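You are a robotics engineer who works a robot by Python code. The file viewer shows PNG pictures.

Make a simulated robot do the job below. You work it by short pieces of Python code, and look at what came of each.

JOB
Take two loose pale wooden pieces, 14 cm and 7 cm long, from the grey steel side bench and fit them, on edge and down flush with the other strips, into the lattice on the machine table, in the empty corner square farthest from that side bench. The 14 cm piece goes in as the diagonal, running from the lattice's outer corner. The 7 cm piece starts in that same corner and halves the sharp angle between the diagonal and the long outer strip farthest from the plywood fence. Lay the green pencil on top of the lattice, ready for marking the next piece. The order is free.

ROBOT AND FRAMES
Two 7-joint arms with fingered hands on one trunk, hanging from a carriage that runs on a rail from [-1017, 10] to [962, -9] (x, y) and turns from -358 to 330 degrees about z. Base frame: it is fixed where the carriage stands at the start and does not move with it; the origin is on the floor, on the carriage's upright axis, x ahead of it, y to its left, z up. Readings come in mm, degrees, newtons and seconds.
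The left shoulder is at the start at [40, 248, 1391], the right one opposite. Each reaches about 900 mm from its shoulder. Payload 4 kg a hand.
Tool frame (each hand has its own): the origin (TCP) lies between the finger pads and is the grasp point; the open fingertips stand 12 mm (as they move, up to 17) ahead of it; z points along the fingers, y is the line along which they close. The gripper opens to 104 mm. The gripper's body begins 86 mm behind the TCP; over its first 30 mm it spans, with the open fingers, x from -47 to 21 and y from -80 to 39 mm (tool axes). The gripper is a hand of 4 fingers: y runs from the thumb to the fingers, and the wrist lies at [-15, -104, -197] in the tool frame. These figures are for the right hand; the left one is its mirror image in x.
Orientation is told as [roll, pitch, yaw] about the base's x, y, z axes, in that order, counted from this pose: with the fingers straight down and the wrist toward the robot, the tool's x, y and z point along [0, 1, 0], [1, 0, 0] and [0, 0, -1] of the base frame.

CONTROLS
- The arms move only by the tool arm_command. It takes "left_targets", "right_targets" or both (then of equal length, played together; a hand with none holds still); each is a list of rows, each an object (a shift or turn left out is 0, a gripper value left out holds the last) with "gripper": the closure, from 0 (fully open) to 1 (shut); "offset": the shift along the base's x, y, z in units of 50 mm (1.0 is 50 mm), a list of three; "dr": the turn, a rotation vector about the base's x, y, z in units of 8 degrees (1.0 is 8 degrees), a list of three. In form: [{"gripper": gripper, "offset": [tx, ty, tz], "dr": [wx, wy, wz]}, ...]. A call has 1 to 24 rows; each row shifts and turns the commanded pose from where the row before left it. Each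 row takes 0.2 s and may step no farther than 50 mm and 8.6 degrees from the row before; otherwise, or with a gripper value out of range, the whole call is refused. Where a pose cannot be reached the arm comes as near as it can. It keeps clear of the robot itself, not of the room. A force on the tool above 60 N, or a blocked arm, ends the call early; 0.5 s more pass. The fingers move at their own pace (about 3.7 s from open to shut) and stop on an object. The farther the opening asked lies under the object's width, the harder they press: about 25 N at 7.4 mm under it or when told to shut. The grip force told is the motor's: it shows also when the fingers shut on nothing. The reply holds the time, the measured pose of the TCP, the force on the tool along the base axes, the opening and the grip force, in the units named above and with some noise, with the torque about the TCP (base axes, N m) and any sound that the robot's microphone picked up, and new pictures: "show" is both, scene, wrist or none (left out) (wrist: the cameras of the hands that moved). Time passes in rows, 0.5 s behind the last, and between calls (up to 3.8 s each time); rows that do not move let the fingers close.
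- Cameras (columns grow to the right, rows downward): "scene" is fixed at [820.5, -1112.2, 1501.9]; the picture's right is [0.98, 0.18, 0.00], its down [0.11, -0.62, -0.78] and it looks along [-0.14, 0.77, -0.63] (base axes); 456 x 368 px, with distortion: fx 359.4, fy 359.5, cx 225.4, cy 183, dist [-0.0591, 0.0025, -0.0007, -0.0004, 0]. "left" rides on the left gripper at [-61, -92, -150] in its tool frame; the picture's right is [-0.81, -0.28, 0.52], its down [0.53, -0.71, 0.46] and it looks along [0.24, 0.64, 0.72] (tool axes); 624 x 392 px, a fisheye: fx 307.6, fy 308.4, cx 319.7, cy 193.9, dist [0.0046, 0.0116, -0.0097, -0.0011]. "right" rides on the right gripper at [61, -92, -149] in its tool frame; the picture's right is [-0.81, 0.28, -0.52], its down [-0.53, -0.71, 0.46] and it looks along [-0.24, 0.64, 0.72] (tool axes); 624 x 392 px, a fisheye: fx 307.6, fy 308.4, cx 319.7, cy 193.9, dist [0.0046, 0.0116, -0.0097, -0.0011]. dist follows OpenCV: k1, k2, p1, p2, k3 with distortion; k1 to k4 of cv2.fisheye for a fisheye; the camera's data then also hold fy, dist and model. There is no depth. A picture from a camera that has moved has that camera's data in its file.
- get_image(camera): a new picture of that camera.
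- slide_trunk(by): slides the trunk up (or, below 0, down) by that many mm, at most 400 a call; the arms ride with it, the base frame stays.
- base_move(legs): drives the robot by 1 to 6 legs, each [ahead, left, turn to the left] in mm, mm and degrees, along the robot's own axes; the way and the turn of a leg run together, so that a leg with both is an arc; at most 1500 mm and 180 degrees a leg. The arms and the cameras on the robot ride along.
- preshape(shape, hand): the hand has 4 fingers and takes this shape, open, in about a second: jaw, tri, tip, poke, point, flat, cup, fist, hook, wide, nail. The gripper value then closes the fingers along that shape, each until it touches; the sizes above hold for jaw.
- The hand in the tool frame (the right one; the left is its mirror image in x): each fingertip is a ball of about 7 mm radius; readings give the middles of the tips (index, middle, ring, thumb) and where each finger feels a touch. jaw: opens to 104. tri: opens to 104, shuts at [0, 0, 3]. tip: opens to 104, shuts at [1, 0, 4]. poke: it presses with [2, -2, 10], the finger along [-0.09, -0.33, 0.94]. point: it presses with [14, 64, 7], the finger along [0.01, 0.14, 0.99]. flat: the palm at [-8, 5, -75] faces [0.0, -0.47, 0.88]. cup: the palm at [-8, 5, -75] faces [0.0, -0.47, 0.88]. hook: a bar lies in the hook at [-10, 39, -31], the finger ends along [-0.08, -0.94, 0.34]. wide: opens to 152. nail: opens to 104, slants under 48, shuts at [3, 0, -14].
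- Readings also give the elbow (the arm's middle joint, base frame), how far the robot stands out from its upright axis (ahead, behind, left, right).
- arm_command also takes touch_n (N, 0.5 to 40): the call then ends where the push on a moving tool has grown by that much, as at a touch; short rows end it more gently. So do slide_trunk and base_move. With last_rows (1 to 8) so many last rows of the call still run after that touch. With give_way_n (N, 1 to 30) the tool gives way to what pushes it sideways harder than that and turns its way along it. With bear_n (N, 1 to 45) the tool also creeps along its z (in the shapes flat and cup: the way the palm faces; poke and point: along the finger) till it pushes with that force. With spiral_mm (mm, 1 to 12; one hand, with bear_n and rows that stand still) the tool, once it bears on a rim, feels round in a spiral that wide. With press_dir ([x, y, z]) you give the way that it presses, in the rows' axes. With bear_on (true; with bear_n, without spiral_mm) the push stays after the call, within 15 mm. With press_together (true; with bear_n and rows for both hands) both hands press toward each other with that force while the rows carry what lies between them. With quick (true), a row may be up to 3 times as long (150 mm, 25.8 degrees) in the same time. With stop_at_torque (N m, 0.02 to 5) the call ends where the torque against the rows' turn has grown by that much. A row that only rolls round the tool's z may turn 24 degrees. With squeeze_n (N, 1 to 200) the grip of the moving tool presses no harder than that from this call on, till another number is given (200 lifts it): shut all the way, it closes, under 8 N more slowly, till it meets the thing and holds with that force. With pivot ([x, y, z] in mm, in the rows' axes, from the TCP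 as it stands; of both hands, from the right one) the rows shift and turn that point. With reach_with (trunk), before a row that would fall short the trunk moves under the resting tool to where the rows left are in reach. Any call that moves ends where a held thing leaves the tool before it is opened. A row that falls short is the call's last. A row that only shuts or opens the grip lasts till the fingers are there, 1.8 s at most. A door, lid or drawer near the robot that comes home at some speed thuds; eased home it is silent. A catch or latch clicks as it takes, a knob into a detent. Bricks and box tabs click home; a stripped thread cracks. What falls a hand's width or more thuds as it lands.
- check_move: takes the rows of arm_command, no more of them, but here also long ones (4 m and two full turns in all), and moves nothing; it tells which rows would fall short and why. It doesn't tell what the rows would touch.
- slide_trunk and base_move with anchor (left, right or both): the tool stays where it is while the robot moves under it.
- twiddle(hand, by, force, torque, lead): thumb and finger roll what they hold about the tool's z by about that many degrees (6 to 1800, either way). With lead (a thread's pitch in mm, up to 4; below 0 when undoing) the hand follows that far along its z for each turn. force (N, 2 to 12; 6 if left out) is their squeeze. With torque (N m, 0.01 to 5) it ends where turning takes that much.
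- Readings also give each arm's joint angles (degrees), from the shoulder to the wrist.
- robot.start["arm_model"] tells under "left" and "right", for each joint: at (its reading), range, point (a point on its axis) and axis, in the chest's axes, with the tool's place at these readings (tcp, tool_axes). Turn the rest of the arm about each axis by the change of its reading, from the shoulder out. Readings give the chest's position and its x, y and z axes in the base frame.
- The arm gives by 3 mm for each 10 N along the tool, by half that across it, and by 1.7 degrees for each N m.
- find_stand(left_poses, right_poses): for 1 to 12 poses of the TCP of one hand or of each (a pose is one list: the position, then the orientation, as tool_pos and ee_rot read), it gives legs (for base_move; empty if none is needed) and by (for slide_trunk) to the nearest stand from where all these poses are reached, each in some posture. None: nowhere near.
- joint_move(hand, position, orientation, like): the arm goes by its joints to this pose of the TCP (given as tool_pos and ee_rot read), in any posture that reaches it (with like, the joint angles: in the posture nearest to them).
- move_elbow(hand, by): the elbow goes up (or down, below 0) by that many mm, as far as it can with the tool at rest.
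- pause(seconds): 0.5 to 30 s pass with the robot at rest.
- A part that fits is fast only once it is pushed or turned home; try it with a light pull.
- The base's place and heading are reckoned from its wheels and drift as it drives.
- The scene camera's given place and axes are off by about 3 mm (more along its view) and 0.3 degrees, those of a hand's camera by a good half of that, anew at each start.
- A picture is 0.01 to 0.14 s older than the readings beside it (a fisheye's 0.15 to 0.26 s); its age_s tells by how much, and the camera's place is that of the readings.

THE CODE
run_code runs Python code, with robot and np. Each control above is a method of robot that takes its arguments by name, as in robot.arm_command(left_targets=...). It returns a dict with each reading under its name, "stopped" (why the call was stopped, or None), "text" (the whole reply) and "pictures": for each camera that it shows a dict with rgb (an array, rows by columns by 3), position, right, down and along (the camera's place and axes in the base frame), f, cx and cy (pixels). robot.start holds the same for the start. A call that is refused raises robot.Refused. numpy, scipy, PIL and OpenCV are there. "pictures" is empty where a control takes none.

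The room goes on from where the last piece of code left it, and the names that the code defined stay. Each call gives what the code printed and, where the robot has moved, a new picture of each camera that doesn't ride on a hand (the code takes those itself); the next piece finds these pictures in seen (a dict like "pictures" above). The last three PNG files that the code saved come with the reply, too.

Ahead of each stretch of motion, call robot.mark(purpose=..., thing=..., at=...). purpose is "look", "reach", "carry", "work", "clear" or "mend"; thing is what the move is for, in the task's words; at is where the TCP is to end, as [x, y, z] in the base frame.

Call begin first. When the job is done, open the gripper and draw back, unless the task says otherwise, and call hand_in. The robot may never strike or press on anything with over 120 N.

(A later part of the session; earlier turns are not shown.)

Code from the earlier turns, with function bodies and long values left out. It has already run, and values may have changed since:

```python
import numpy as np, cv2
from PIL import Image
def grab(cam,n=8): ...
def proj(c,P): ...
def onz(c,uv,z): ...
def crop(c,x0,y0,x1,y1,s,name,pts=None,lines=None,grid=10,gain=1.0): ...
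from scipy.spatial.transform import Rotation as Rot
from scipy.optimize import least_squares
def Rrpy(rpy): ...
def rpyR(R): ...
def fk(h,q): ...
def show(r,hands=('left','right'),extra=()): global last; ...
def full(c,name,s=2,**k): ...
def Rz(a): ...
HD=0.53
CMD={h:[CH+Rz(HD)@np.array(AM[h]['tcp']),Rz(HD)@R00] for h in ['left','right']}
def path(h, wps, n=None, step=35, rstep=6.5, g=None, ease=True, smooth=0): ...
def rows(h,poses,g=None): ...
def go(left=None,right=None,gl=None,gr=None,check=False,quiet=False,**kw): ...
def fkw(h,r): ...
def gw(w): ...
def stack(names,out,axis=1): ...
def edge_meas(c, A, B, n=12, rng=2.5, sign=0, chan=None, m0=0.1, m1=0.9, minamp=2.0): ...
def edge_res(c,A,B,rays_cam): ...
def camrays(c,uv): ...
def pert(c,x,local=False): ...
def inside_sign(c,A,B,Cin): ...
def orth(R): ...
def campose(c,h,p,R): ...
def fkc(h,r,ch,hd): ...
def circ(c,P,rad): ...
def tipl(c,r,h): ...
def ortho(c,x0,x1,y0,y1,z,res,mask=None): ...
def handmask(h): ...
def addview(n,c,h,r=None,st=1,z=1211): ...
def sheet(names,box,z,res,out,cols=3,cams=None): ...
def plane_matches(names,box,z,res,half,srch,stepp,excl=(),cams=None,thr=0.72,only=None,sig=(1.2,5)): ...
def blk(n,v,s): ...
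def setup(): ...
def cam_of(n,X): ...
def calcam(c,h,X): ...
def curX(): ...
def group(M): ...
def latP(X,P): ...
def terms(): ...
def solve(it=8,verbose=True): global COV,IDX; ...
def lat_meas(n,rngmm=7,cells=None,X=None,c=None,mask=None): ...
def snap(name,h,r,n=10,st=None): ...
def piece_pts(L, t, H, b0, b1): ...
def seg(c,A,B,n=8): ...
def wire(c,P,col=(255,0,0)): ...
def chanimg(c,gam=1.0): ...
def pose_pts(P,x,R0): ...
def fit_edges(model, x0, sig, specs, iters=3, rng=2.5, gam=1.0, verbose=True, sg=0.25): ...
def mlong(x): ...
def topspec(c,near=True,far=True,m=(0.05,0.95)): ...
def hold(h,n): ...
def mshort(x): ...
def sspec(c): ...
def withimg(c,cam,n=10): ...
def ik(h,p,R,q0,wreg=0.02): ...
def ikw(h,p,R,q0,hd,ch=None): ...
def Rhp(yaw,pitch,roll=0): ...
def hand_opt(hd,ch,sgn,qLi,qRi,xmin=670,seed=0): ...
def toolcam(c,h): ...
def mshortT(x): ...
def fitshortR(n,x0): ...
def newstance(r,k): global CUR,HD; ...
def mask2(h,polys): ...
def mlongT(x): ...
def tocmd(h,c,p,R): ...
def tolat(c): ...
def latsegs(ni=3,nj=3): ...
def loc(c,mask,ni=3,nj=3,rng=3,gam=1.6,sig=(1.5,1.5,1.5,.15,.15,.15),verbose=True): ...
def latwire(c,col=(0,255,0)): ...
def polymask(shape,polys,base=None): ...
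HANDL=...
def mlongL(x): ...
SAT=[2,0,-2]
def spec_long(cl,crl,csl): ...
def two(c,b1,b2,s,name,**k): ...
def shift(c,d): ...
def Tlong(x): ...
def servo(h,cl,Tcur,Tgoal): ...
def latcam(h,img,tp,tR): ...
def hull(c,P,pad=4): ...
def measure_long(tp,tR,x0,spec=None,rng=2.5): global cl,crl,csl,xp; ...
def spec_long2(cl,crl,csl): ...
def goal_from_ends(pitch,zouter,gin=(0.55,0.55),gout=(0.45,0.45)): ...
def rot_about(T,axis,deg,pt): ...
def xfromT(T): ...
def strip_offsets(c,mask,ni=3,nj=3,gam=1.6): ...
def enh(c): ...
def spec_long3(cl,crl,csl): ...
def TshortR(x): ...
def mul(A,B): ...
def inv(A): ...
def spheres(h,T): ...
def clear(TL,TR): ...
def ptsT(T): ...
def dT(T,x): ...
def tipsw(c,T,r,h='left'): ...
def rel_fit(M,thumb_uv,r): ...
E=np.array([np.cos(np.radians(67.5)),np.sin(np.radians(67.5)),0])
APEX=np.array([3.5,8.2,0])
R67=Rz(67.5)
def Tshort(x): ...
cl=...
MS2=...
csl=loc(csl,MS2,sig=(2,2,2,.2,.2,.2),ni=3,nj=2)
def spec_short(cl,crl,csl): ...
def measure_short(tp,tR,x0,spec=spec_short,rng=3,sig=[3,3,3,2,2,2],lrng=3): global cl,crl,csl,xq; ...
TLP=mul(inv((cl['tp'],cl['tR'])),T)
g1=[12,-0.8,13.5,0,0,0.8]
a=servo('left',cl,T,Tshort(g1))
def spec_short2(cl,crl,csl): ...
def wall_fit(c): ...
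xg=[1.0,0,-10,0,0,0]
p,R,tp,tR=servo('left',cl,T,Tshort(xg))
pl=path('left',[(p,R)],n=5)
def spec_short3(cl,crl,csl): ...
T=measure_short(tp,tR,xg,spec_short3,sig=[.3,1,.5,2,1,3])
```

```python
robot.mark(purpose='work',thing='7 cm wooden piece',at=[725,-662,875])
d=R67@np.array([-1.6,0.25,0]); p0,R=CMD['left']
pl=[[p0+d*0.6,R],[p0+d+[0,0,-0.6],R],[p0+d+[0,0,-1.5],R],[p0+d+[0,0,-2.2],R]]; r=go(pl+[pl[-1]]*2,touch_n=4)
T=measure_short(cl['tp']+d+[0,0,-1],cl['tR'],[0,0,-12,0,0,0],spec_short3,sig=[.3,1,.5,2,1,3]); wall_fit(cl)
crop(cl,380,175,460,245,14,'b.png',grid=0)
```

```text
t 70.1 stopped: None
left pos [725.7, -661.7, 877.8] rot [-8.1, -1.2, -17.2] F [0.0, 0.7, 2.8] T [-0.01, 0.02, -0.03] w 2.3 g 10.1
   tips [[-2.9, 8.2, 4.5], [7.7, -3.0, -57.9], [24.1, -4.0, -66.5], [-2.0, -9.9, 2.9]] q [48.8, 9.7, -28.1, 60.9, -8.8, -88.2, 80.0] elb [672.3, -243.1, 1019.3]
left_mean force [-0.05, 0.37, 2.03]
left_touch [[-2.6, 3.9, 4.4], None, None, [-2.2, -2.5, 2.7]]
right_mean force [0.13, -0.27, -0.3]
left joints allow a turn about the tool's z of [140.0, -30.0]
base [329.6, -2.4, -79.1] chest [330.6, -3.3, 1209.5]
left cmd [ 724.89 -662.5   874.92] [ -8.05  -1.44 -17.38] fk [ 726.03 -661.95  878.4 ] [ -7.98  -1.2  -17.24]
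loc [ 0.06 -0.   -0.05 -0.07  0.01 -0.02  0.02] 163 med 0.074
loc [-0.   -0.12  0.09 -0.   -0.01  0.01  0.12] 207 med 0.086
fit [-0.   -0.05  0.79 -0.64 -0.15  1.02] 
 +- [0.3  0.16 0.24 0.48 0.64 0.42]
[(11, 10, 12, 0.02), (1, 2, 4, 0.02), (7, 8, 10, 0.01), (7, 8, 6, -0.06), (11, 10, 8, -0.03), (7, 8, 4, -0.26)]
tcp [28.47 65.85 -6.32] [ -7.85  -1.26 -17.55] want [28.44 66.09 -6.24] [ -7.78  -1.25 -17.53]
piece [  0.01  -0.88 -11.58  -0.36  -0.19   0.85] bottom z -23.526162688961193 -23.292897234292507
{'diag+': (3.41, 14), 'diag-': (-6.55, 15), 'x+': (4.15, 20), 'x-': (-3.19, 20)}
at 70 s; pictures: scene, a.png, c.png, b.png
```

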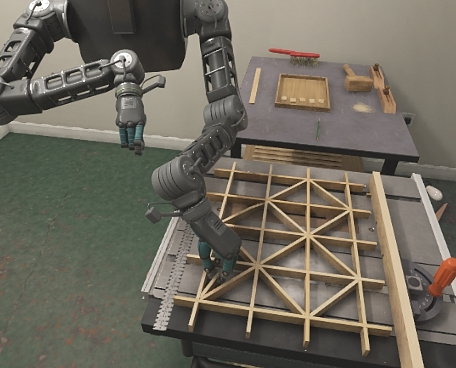

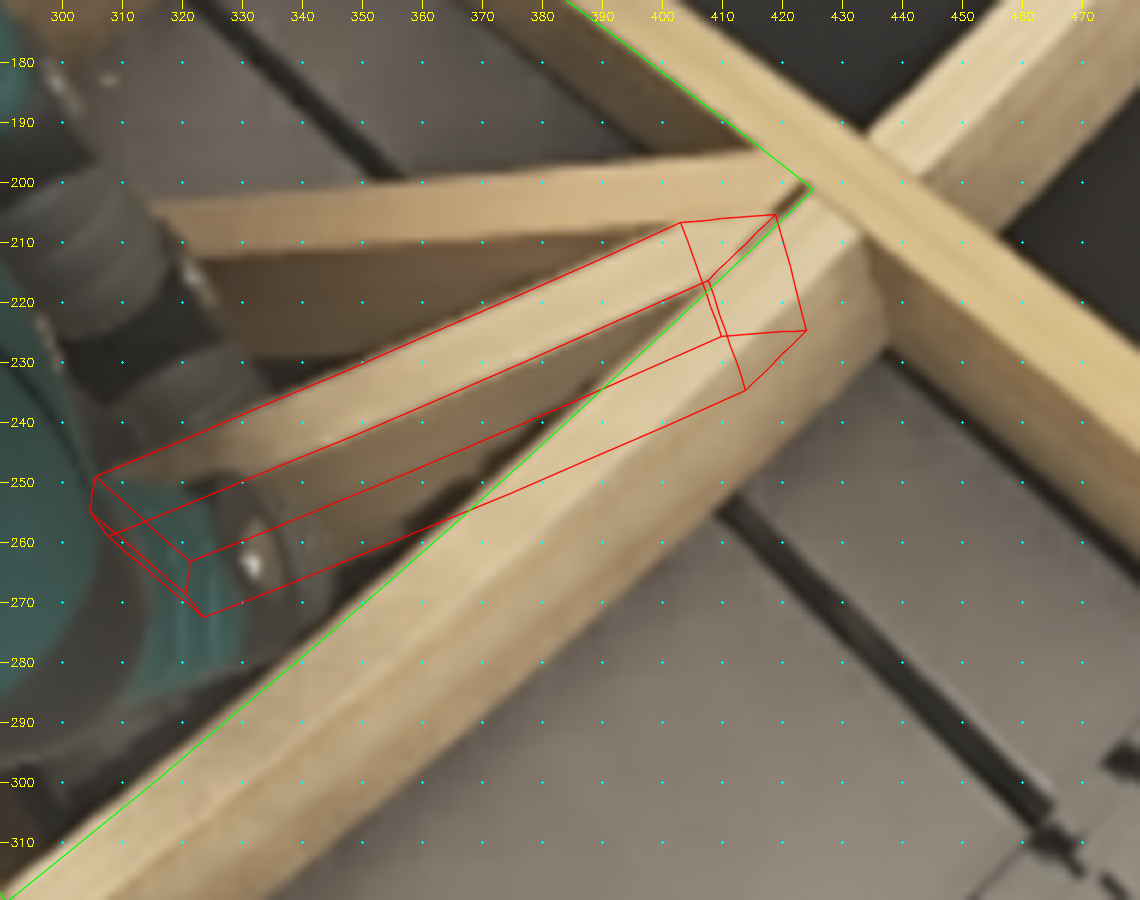

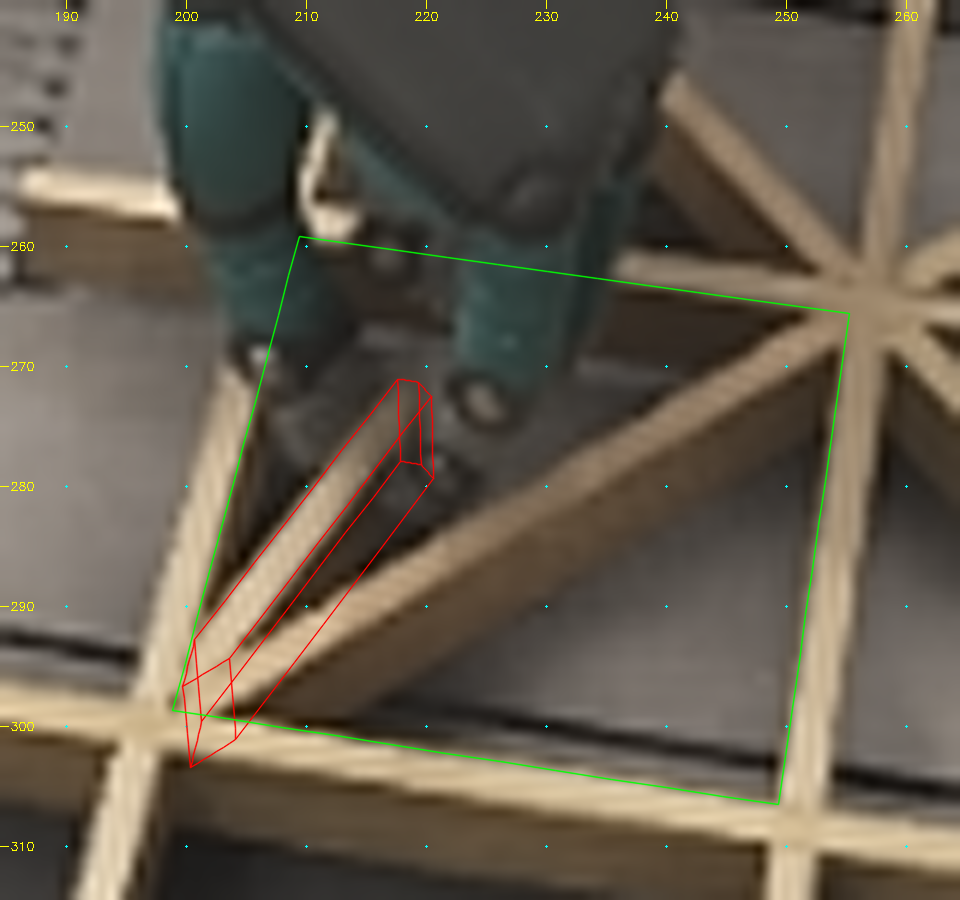

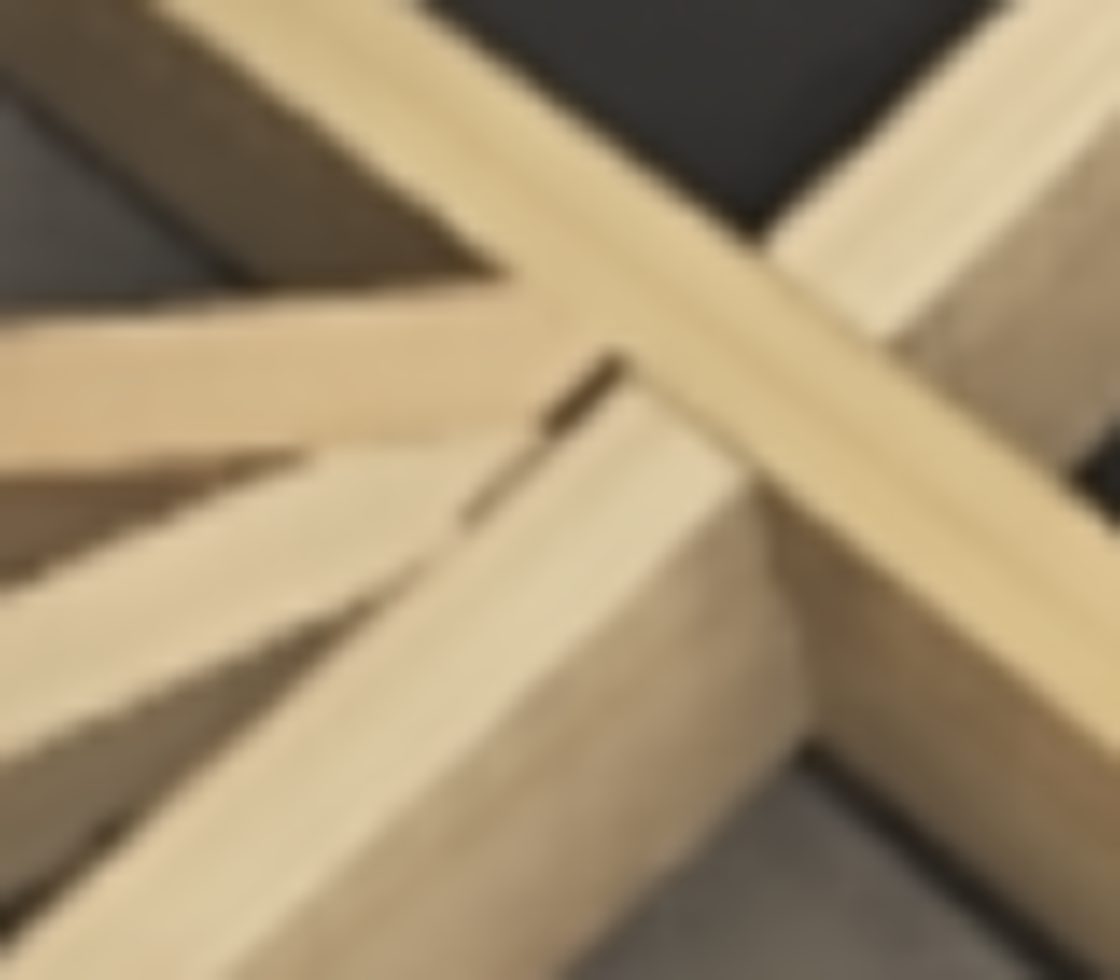

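```python
robot.mark(purpose='clear',thing='7 cm wooden piece',at=[727,-656,930])
r=go(hold('left',1),gl=gw(16))
TLP=mul(inv((cl['tp'],cl['tR'])),T)
T=measure_short(cl['tp'],cl['tR'],[0,0,-12,0,0,0],spec_short3,sig=[.3,1,1,2,1,3]); wall_fit(cl)
print([(cl['tp']+cl['tR']@np.array(r['left_fingertips'][i])-T[0])@T[1] for i in (0,3)])
crop(cl,270,160,470,320,6,'b.png',grid=0,gain=1.2)
```

```text
t 71.4 stopped: None
left pos [727.5, -663.5, 879.2] rot [-8.0, -1.3, -17.2] F [1.6, -0.3, 3.8] T [-0.01, -0.02, 0.02] w 16.5 g 0.1
   tips [[0.3, 13.6, 4.2], [8.7, -3.8, -48.3], [25.2, -7.1, -55.9], [-0.1, -12.8, 2.4]] q [48.8, 9.7, -28.1, 60.9, -8.8, -88.1, 80.0] elb [672.3, -243.1, 1019.3]
left_mean force [0.77, 0.04, 1.97]
left_touch [[-3.1, 24.8, -3.1], None, None, [-2.1, -25.9, -4.6]]
right_mean force [-0.14, 0.07, -0.19]
left joints allow a turn about the tool's z of [140.0, -30.0]
base [329.7, -2.4, -79.1] chest [331.0, -3.5, 1209.6]
left cmd [ 724.89 -662.5   874.92] [ -8.05  -1.44 -17.38] fk [ 725.96 -662.31  878.5 ] [ -8.05  -1.23 -17.3 ]
loc [ 0.37 -0.03  0.32 -0.16 -0.18  0.12  0.05] 167 med 0.075
loc [ 0.74 -0.32  0.26  0.02 -0.04  0.05  0.13] 209 med 0.075
fit [ 0.    0.79 -0.8  -0.47 -0.11 -0.36] 
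 +- [0.3  0.14 0.24 0.33 0.65 0.4 ]
[(11, 10, 12, 0.04), (1, 2, 3, -0.03), (7, 8, 10, -0.04), (7, 8, 6, -0.01), (11, 10, 8, 0.03), (7, 8, 3, 0.05)]
tcp [29.3 65.6 -5.7] [ -7.95  -1.48 -17.43] want [28.47 65.85 -6.32] [ -7.85  -1.26 -17.55]
piece [  0.07  -0.8  -11.78  -1.06  -0.22   0.61] bottom z -23.724601869170783 -23.454954714936388
{'diag+': (3.76, 18), 'diag-': (-6.11, 18), 'x+': (2.97, 17), 'x-': (-4.32, 20)}
[array([ 63.61, -15.46,   1.7 ]), array([61.41, 10.86,  3.35])]
at 71 s; pictures: scene, a.png, c.png, b.png
```

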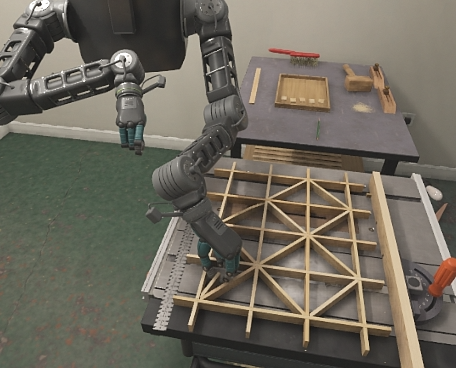

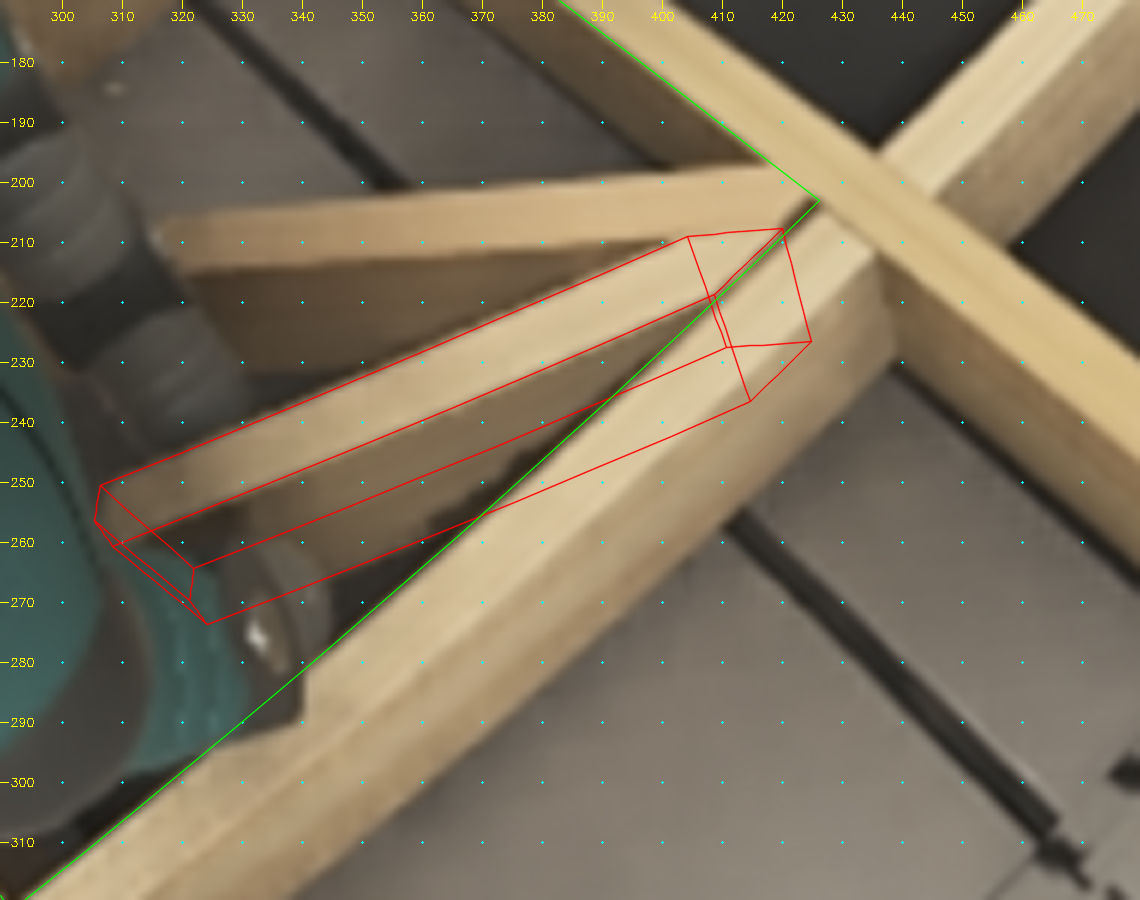

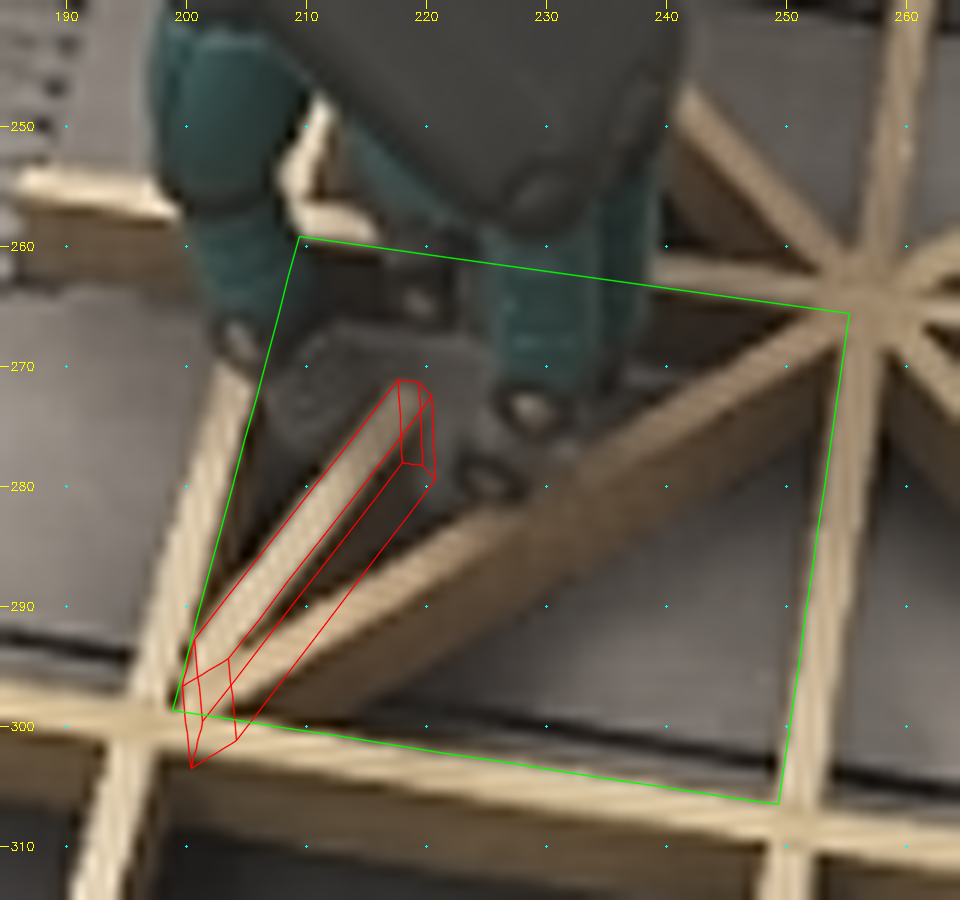

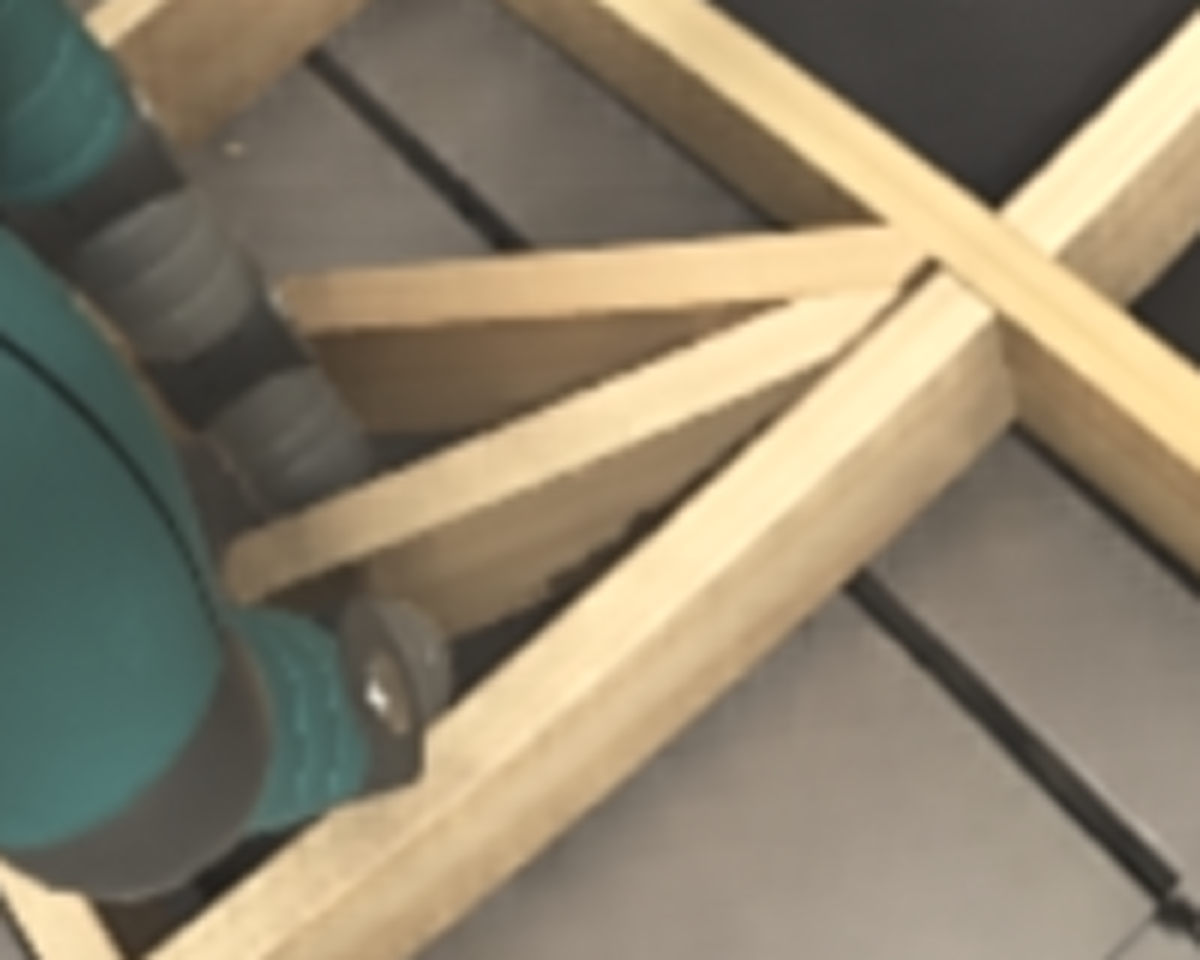

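```python
p0,R=CMD['left']
pl=[[p0+E*a+[0,0,b],R] for a,b in ((1.5,3),(3.5,7),(6,13),(9,22),(13,35),(18,52),(22,65),(22,65))]
r=go(pl)
tp=cl['tp']+E*22+[-.8,0,62.5]; cl=latcam('left',grab('left',12),tp,cl['tR']); cl=loc(cl,polymask((392,624),[HANDL]),sig=(4,4,4,.4,.4,.4),rng=4)
wall_fit(cl); csl=withimg(csl,'scene')
crop(cl,300,190,500,370,6,'a.png',lines=wire(cl,ptsT(T)),grid=0); crop(csl,165,235,290,345,9,'b.png',grid=0)
qL=np.array(r['left_joint angles']);qR=np.array(r['right_joint angles'])
for hd in (HD,-60,-45,-30):
    for P_,y in (([972,191,754],-3),([755,-357,880],-3),([862,-357,880],-3),([755,-357,880],-45)):
        q,e,pts,m=ikw('left',P_,Rrpy([0,0,y]),qL,hd); print(round(hd),P_,y,q.round(),round(e,1),'elb',pts[3].round(),'wr',pts[5].round(),round(m))
```

```text
t 73.4 stopped: None
left pos [735.7, -641.7, 941.4] rot [-8.0, -1.3, -17.2] F [-0.3, 0.0, -0.7] T [0.0, 0.03, 0.04] w 17.4 g 0.1
   tips [[-0.4, 14.8, 4.0], [7.1, -4.1, -46.7], [25.2, -7.1, -55.9], [-0.3, -16.1, 3.7]] q [49.1, 13.4, -26.8, 72.1, -6.4, -97.5, 76.1] elb [692.1, -234.3, 1023.9]
left joints allow a turn about the tool's z of [150.0, -50.0]
base [329.6, -2.4, -79.1] chest [330.4, -3.2, 1209.5]
left cmd [ 733.31 -642.17  939.92] [ -8.05  -1.44 -17.38] fk [ 735.07 -641.15  941.67] [ -7.98  -1.22 -17.27]
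loc [-0.67 -0.98  0.75  0.05 -0.04  0.48  0.01] 139 med 0.043
{'x-': (-3.51, 4)}
-79 [972, 191, 754] -3 [-50.  -8.  74. 110.  41. -50.   7.] 0.0 elb [520. 241. 994.] wr [869. 211. 951.] 15
-79 [755, -357, 880] -3 [  45.   64.  -63.  124.   37. -112.  127.] 0.0 elb [ 879.  -68. 1101.] wr [ 652. -336. 1077.] 3
-79 [862, -357, 880] -3 [   5.   21.    7.  117.  -15. -110.   62.] 0.0 elb [708. -28. 913.] wr [ 759. -336. 1077.] 5
-79 [755, -357, 880] -45 [ -7.  45.  -5. 133.  13. -94.  61.] 0.0 elb [803.  47. 976.] wr [ 692. -273. 1077.] 11
-60 [972, 191, 754] -3 [-43.   8.  55. 114.  28. -56.  17.] 0.0 elb [527. 297. 966.] wr [869. 211. 951.] 23
-60 [755, -357, 880] -3 [  18.    1.  -22.  107.  -31. -112.   64.] 0.0 elb [626. -26. 911.] wr [ 652. -336. 1077.] 3
-60 [862, -357, 880] -3 [  28.   21.  -25.  100.   -7. -108.   71.] 0.0 elb [738.  -8. 951.] wr [ 759. -336. 1077.] 7
-60 [755, -357, 880] -45 [ 23.  33. -35. 118.  11. -93.  55.] 0.0 elb [772.  51. 962.] wr [ 692. -273. 1077.] 22
-45 [972, 191, 754] -3 [-31.  22.  36. 112.  21. -60.  23.] 0.0 elb [538. 335. 946.] wr [869. 211. 951.] 32
-45 [755, -357, 880] -3 [  31.   -2.  -40.   92.  -19. -110.   72.] 0.0 elb [646.  -9. 946.] wr [ 652. -336. 1077.] 5
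-45 [862, -357, 880] -3 [  40.    7.  -38.   83.   -7. -101.   70.] 0.0 elb [708.  -2. 978.] wr [ 759. -336. 1077.] 14
-45 [755, -357, 880] -45 [ 35.  18. -47. 104.  10. -89.  49.] 0.0 elb [727.  59. 963.] wr [ 692. -273. 1077.] 26
-30 [972, 191, 754] -3 [-16.  47.   4. 105.  21. -58.  43.] 0.0 elb [581. 412. 989.] wr [868. 211. 951.] 39
-30 [755, -357, 880] -3 [  44.  -10.  -57.   77.   -6. -103.   79.] 0.0 elb [648.   7. 995.] wr [ 652. -336. 1077.] 12
-30 [862, -357, 880] -3 [ 51.  -8. -50.  63.  -3. -92.  71.] 0.0 elb [ 677.    3. 1024.] wr [ 759. -336. 1077.] 15
-30 [755, -357, 880] -45 [ 41.   2. -55.  89.  10. -83.  42.] 0.0 elb [677.  66. 977.] wr [ 692. -273. 1077.] 25
at 73 s; pictures: scene, a.png, b.png
```

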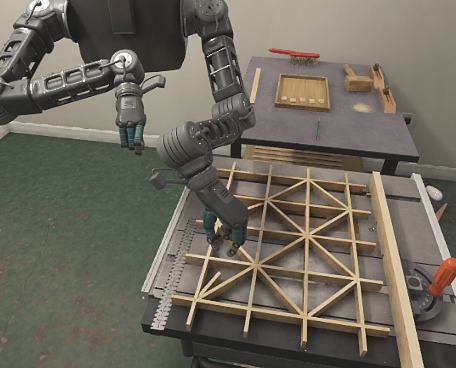

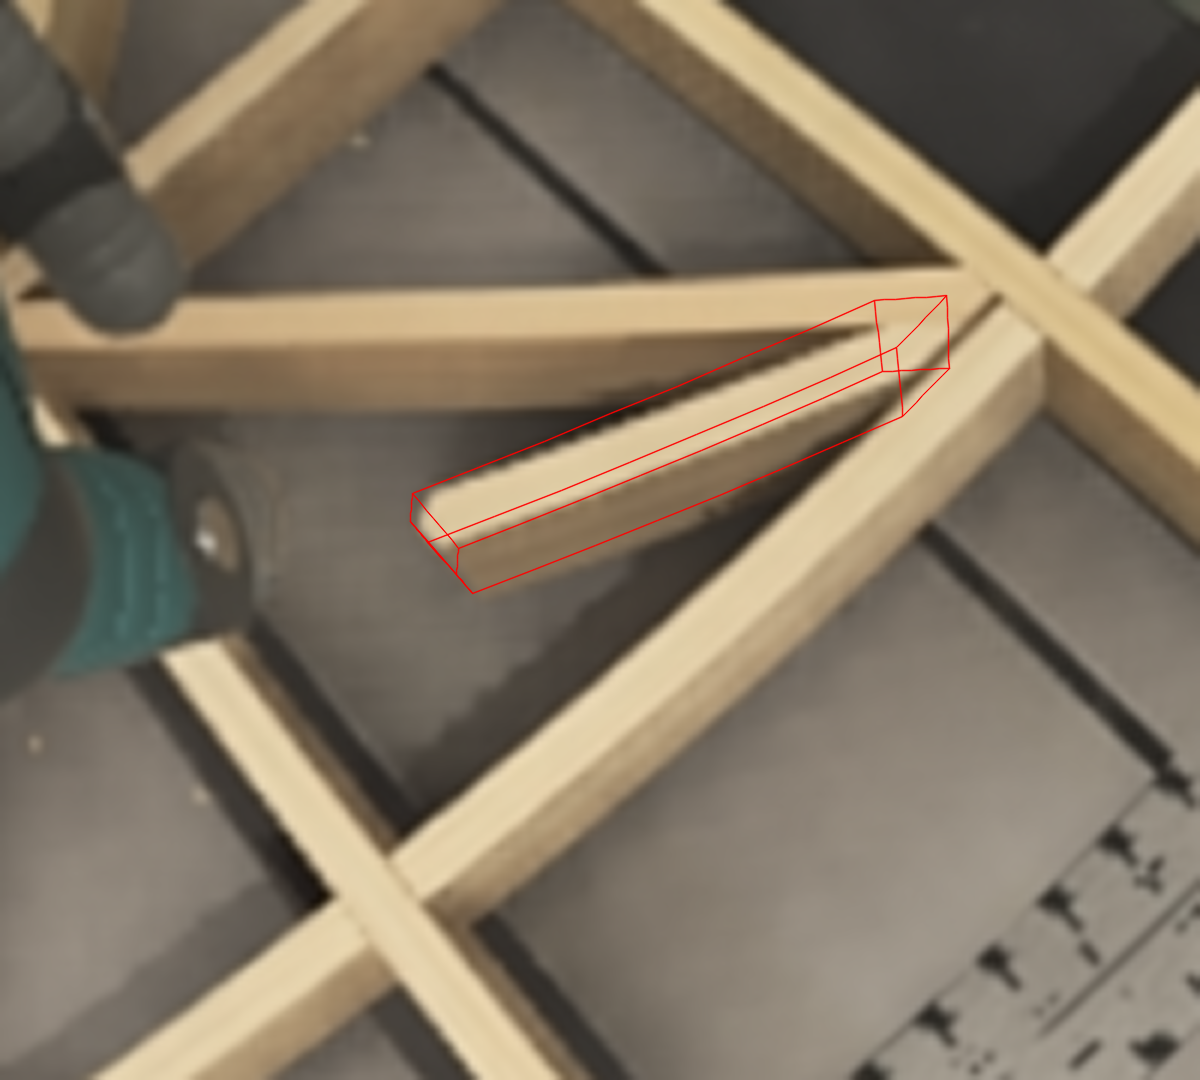

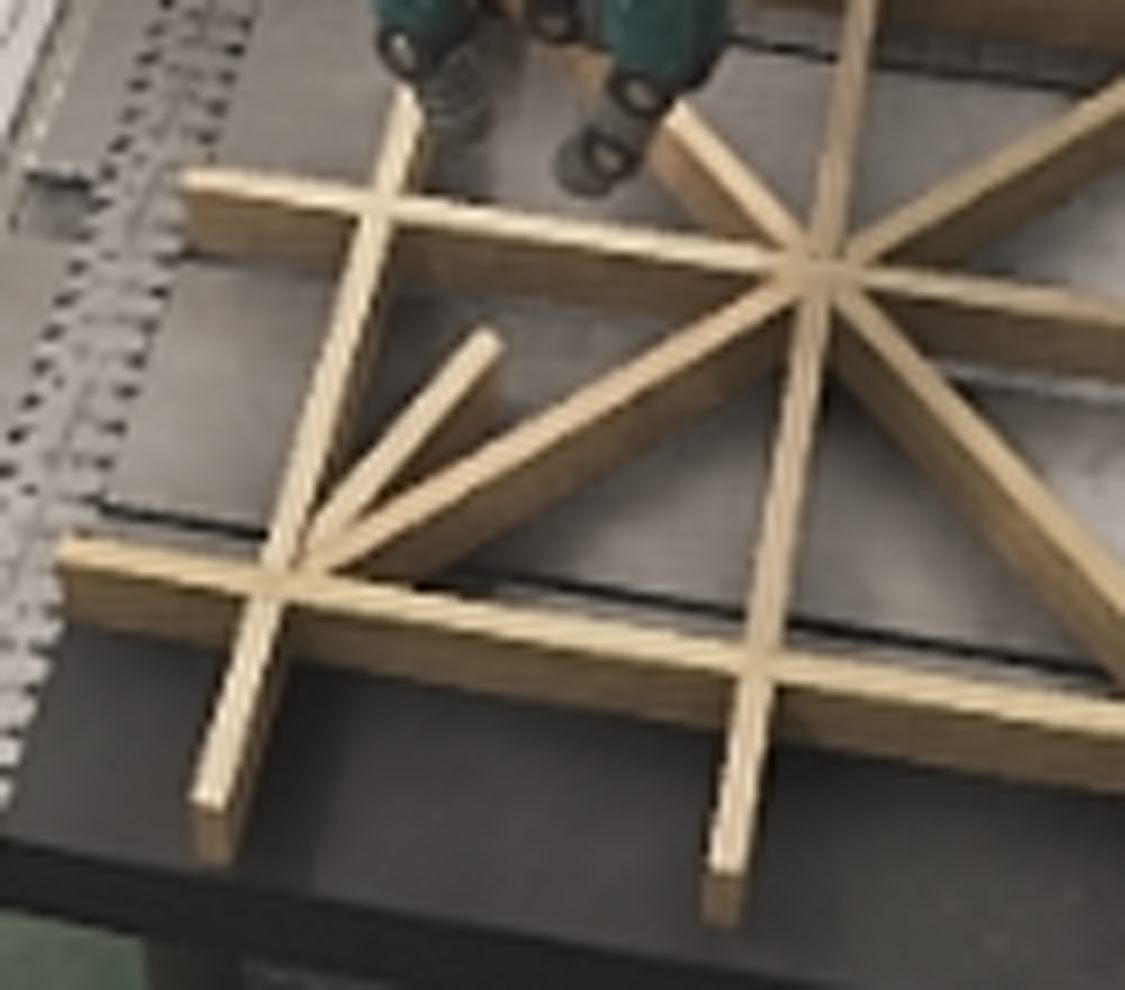

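```python
cl=loc(shift(cl,np.array([3.,0,0])),polymask((392,624),[HANDL]),sig=(4,4,4,.5,.5,.8),rng=4,ni=3,nj=2); strip_offsets(cl,polymask((392,624),[HANDL]),2,2)
MS3=polymask((368,456),[[(140,100),(260,100),(250,200),(250,260),(200,260),(195,210),(140,200)]])
def shiftc(c,d):
    o=dict(c); o['position']=c['position']+d; return o
cs3=loc(shiftc(csl,np.array([3.,0,0])),MS3,sig=(5,5,1,.1,.1,.8),ni=3,nj=2)
print('corner moved by',onz(csl,proj(cs3,[0,0,0]),0))
def line_fit(c,A,B,w=7):
    cg=chanimg(c,1.6); A=np.array(A,float);B=np.array(B,float); e=(B-A)/np.linalg.norm(B-A); n=np.array([-e[1],e[0],0]); o=[]
    for s in (-1,1):
        a,b=A+s*n*w/2,B+s*n*w/2; uv=edge_meas(cg,a,b,25,2.5,inside_sign(c,a,b,A),[.6,.5,-.1],0,1,3); Q=onz(c,uv,0)-A
        f=least_squares(lambda k:(Q@n-k[0]-k[1]*(Q@e))/0.2,[s*w/2,0],loss='cauchy').x; o.append(f)
    m=np.mean(o,0); return np.degrees(np.arctan2(e[1],e[0])+np.arctan(m[1])),A+n*m[0],o[1][0]-o[0][0]
def report(c):
    a=line_fit(c,[0,25,0],[0,95,0]); d=line_fit(c,[20,19.5,0],[80,80,0]); s=line_fit(c,APEX+E*16+[1,0,0],APEX+E*66+[1,0,0])
    print('strip',a,'\ndiag',d,'\nshort',s,'\nangles',a[0]-s[0],s[0]-d[0])
report(cl);report(cs3)
sp=[(cl,11,10,7,.15,.95,14),(cl,7,8,10,.1,.95,14),(cl,1,2,7,.5,.95,8,SAT),(cl,9,10,7,.3,.7,2),(cl,8,9,11,.3,.7,2),(cs3,7,8,10,.2,.95,8),(cs3,11,10,7,.2,.95,8),(cs3,8,10,7,.3,.7,2)]
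xq,M=fit_edges(lambda x:ptsT(Tshort(x)),[1,-1,-12,0,0,0],[3,3,1,1,1,3],sp,gam=1.6)
im,m,_,_=ortho(cl,-20,125,-20,125,0,0.15); im2,_,_,_=ortho(cs3,-20,125,-20,125,0,0.3)
Image.fromarray(np.clip(im,0,255).astype(np.uint8)).save('a.png'); Image.fromarray(np.clip(im2,0,255).astype(np.uint8)).save('b.png')
```

```text
loc [ 2.16  0.09  0.16 -0.03  0.08  0.03  0.02] 193 med 0.073
x = 0.0 span -45.0 -10.0 [(-0.68, 11), (-0.42, 11)]
x = 0.0 span 16.0 91.0 [(-0.09, 25), (0.05, 25)]
x = 107.0 span -45.0 -10.0 [(-0.35, 11), (-0.09, 11)]
x = 107.0 span 16.0 91.0 [(0.07, 13), (0.2, 13)]
y = 0.0 span -45.0 -10.0 [(-0.04, 11), (-0.11, 11)]
y = 0.0 span 16.0 91.0 [(0.0, 25), (0.06, 25)]
y = 107.0 span -45.0 -10.0 [(-0.01, 11), (0.03, 9)]
y = 107.0 span 16.0 91.0 [(0.07, 9), (0.04, 10)]
loc [ 4.16  0.14  0.15 -0.   -0.01  0.46 -0.01] 208 med 0.082
corner moved by [-4.22  0.89  0.  ]
strip (np.float64(89.50321127390106), array([-0.25, 25.  ,  0.  ]), np.float64(7.244313673539084)) 
diag (np.float64(45.3587457906286), array([20.53, 18.98,  0.  ]), np.float64(7.0336461606486385)) 
short (np.float64(65.46561758933072), array([11.18, 22.75,  0.  ]), np.float64(7.122818660781583)) 
angles 24.03759368457034 20.106871798702116
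strip (np.float64(89.83273178643076), array([-0.02, 25.  ,  0.  ]), np.float64(6.913115806519588)) 
diag (np.float64(45.38600707248192), array([20.46, 19.05,  0.  ]), np.float64(7.024121649674923)) 
short (np.float64(65.58038215217883), array([11.18, 22.75,  0.  ]), np.float64(7.193109199733399)) 
angles 24.252349634251928 20.19437507969691
fit [  0.87  -1.14 -12.02  -0.64  -0.23  -1.94] 
 +- [0.14 0.2  0.42 0.24 0.51 0.23]
[(11, 10, 14, 0.09), (7, 8, 14, -0.08), (1, 2, 8, 0.0), (9, 10, 2, 0.35), (8, 9, 2, -0.09), (7, 8, 8, -0.03), (11, 10, 8, 0.07), (8, 10, 2, -0.22)]
at 73 s; pictures: a.png, b.png
```

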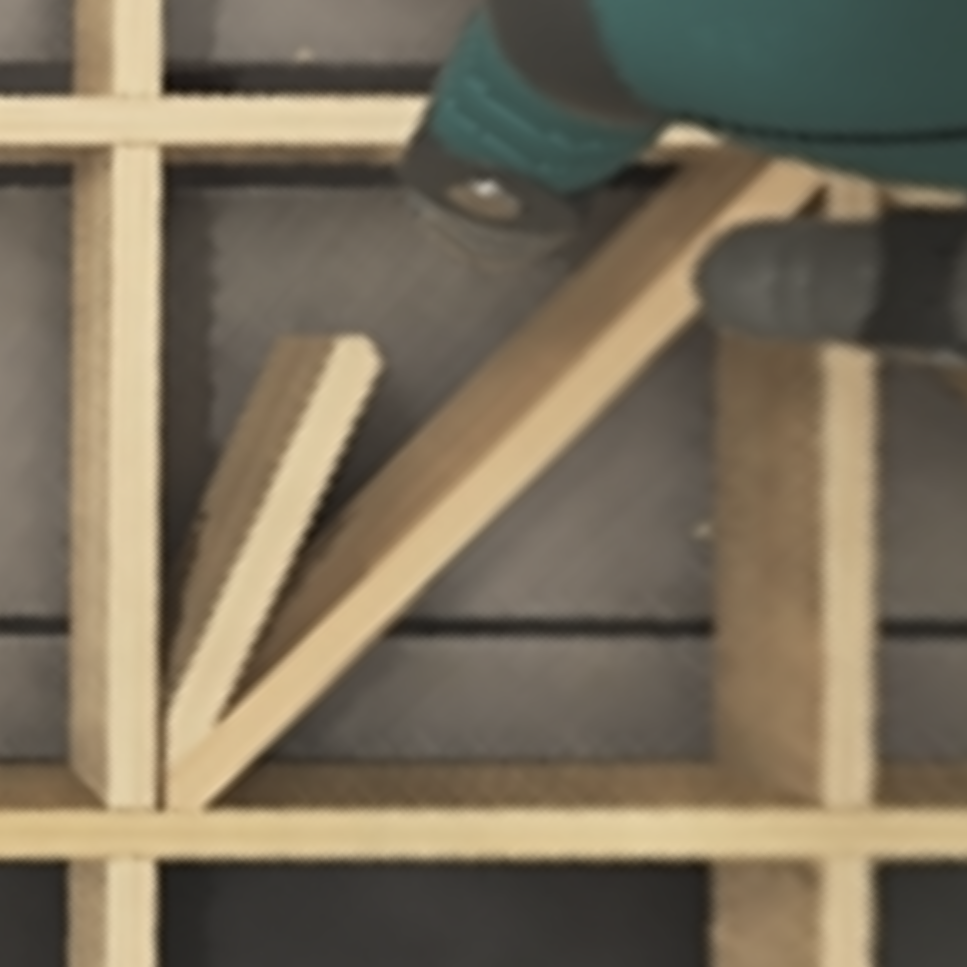

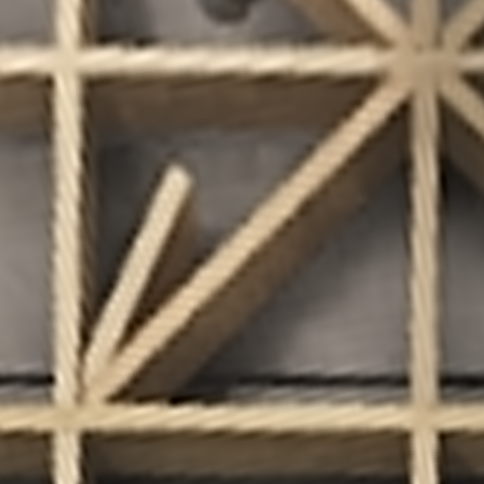

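```python
csl=cs3; T=Tshort(xq)
tR=cl['tR']; tp=T[0]+T[1]@[64.5,0.5,8.0]-tR@[-1.5,-0.7,3.7]; print(tp)
p,R=CMD['left'][0]+Rz(-0.5)@(tp-cl['tp']),CMD['left'][1]
robot.mark(purpose='mend',thing='7 cm wooden piece',at=[float(v) for v in p])
pl=path('left',[(p+[0,0,20],R),(p+[0,0,1.5],R)],n=6); r=go(pl+[pl[-1]],gl=gw(13.5))
TLP=mul(inv((tp+[0,0,1.5],tR)),T)
def measure_still(tp,tR,x0,sig=[.5,1,.5,1,.5,2]):
    global cl,csl,xq
    cl=latcam('left',grab('left',10),tp,tR); cl=loc(cl,polymask((392,624),[HANDL,hull(cl,ptsT(Tshort(x0)),4)]),sig=(4,4,4,.4,.4,.4),rng=4,ni=3,nj=2)
    csl=loc(withimg(csl,'scene'),MS2,sig=(3,3,.5,.05,.05,.5),ni=3,nj=2)
    sp=[(cl,11,10,7,.12,.6,12),(cl,1,2,7,.4,.65,10,SAT),(cl,7,8,10,.08,.6,10),(csl,7,8,10,.2,.7,6),(csl,11,10,7,.15,.7,8)]
    xq,M=fit_edges(lambda x:ptsT(Tshort(x)),x0,sig,sp,gam=1.6,rng=3.5); T=Tshort(xq)
    print('tcp',cl['tp'],rpyR(cl['tR']),'want',tp); print('tips',[(cl['tp']+cl['tR']@np.array(last['left_fingertips'][i])-T[0])@T[1] for i in (0,3)])
    crop(cl,280,170,470,320,6,'a.png',lines=wire(cl,ptsT(T))+latwire(cl),grid=0); crop(csl,185,240,265,315,12,'b.png',grid=0)
    return T
T=measure_still(tp+[0,0,1.5],tR,xq)
```

```text
[32.19 69.23 -0.28]
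t 75.0 stopped: None
left pos [725.0, -658.1, 885.8] rot [-8.0, -1.3, -17.2] F [-0.6, -0.2, 0.6] T [-0.02, 0.0, 0.01] w 12.6 g 0.0
   tips [[-1.3, 12.3, 4.0], [8.5, -3.8, -47.5], [24.5, -6.9, -54.8], [-0.4, -14.6, 2.8]] q [48.6, 10.1, -28.2, 62.8, -8.6, -89.6, 79.7] elb [670.6, -241.3, 1017.8]
left joints allow a turn about the tool's z of [140.0, -40.0]
base [329.6, -2.4, -79.1] chest [330.5, -3.2, 1209.5]
left cmd [ 724.15 -658.88  883.51] [ -8.05  -1.44 -17.38] fk [ 724.24 -659.29  886.32] [ -8.02  -1.34 -17.34]
loc [-2.08 -1.22  0.73  0.1   0.05 -0.07 -0.  ] 146 med 0.109
loc [ 0.09  0.1  -0.01 -0.   -0.    0.01 -0.01] 176 med 0.094
fit [  0.87  -1.32 -11.85  -1.67  -0.29  -1.89] 
 +- [0.5  0.21 0.27 0.27 0.39 0.28]
[(11, 10, 12, 0.01), (1, 2, 6, 0.04), (7, 8, 10, -0.02), (7, 8, 6, -0.04), (11, 10, 8, 0.02)]
tcp [29.98 68.15  1.87] [ -7.87  -1.35 -16.98] want [32.19 69.23  1.22]
tips [array([ 64.45, -10.88,   9.56]), array([62.04, 15.93, 10.79])]
at 75 s; pictures: scene, a.png, b.png
```

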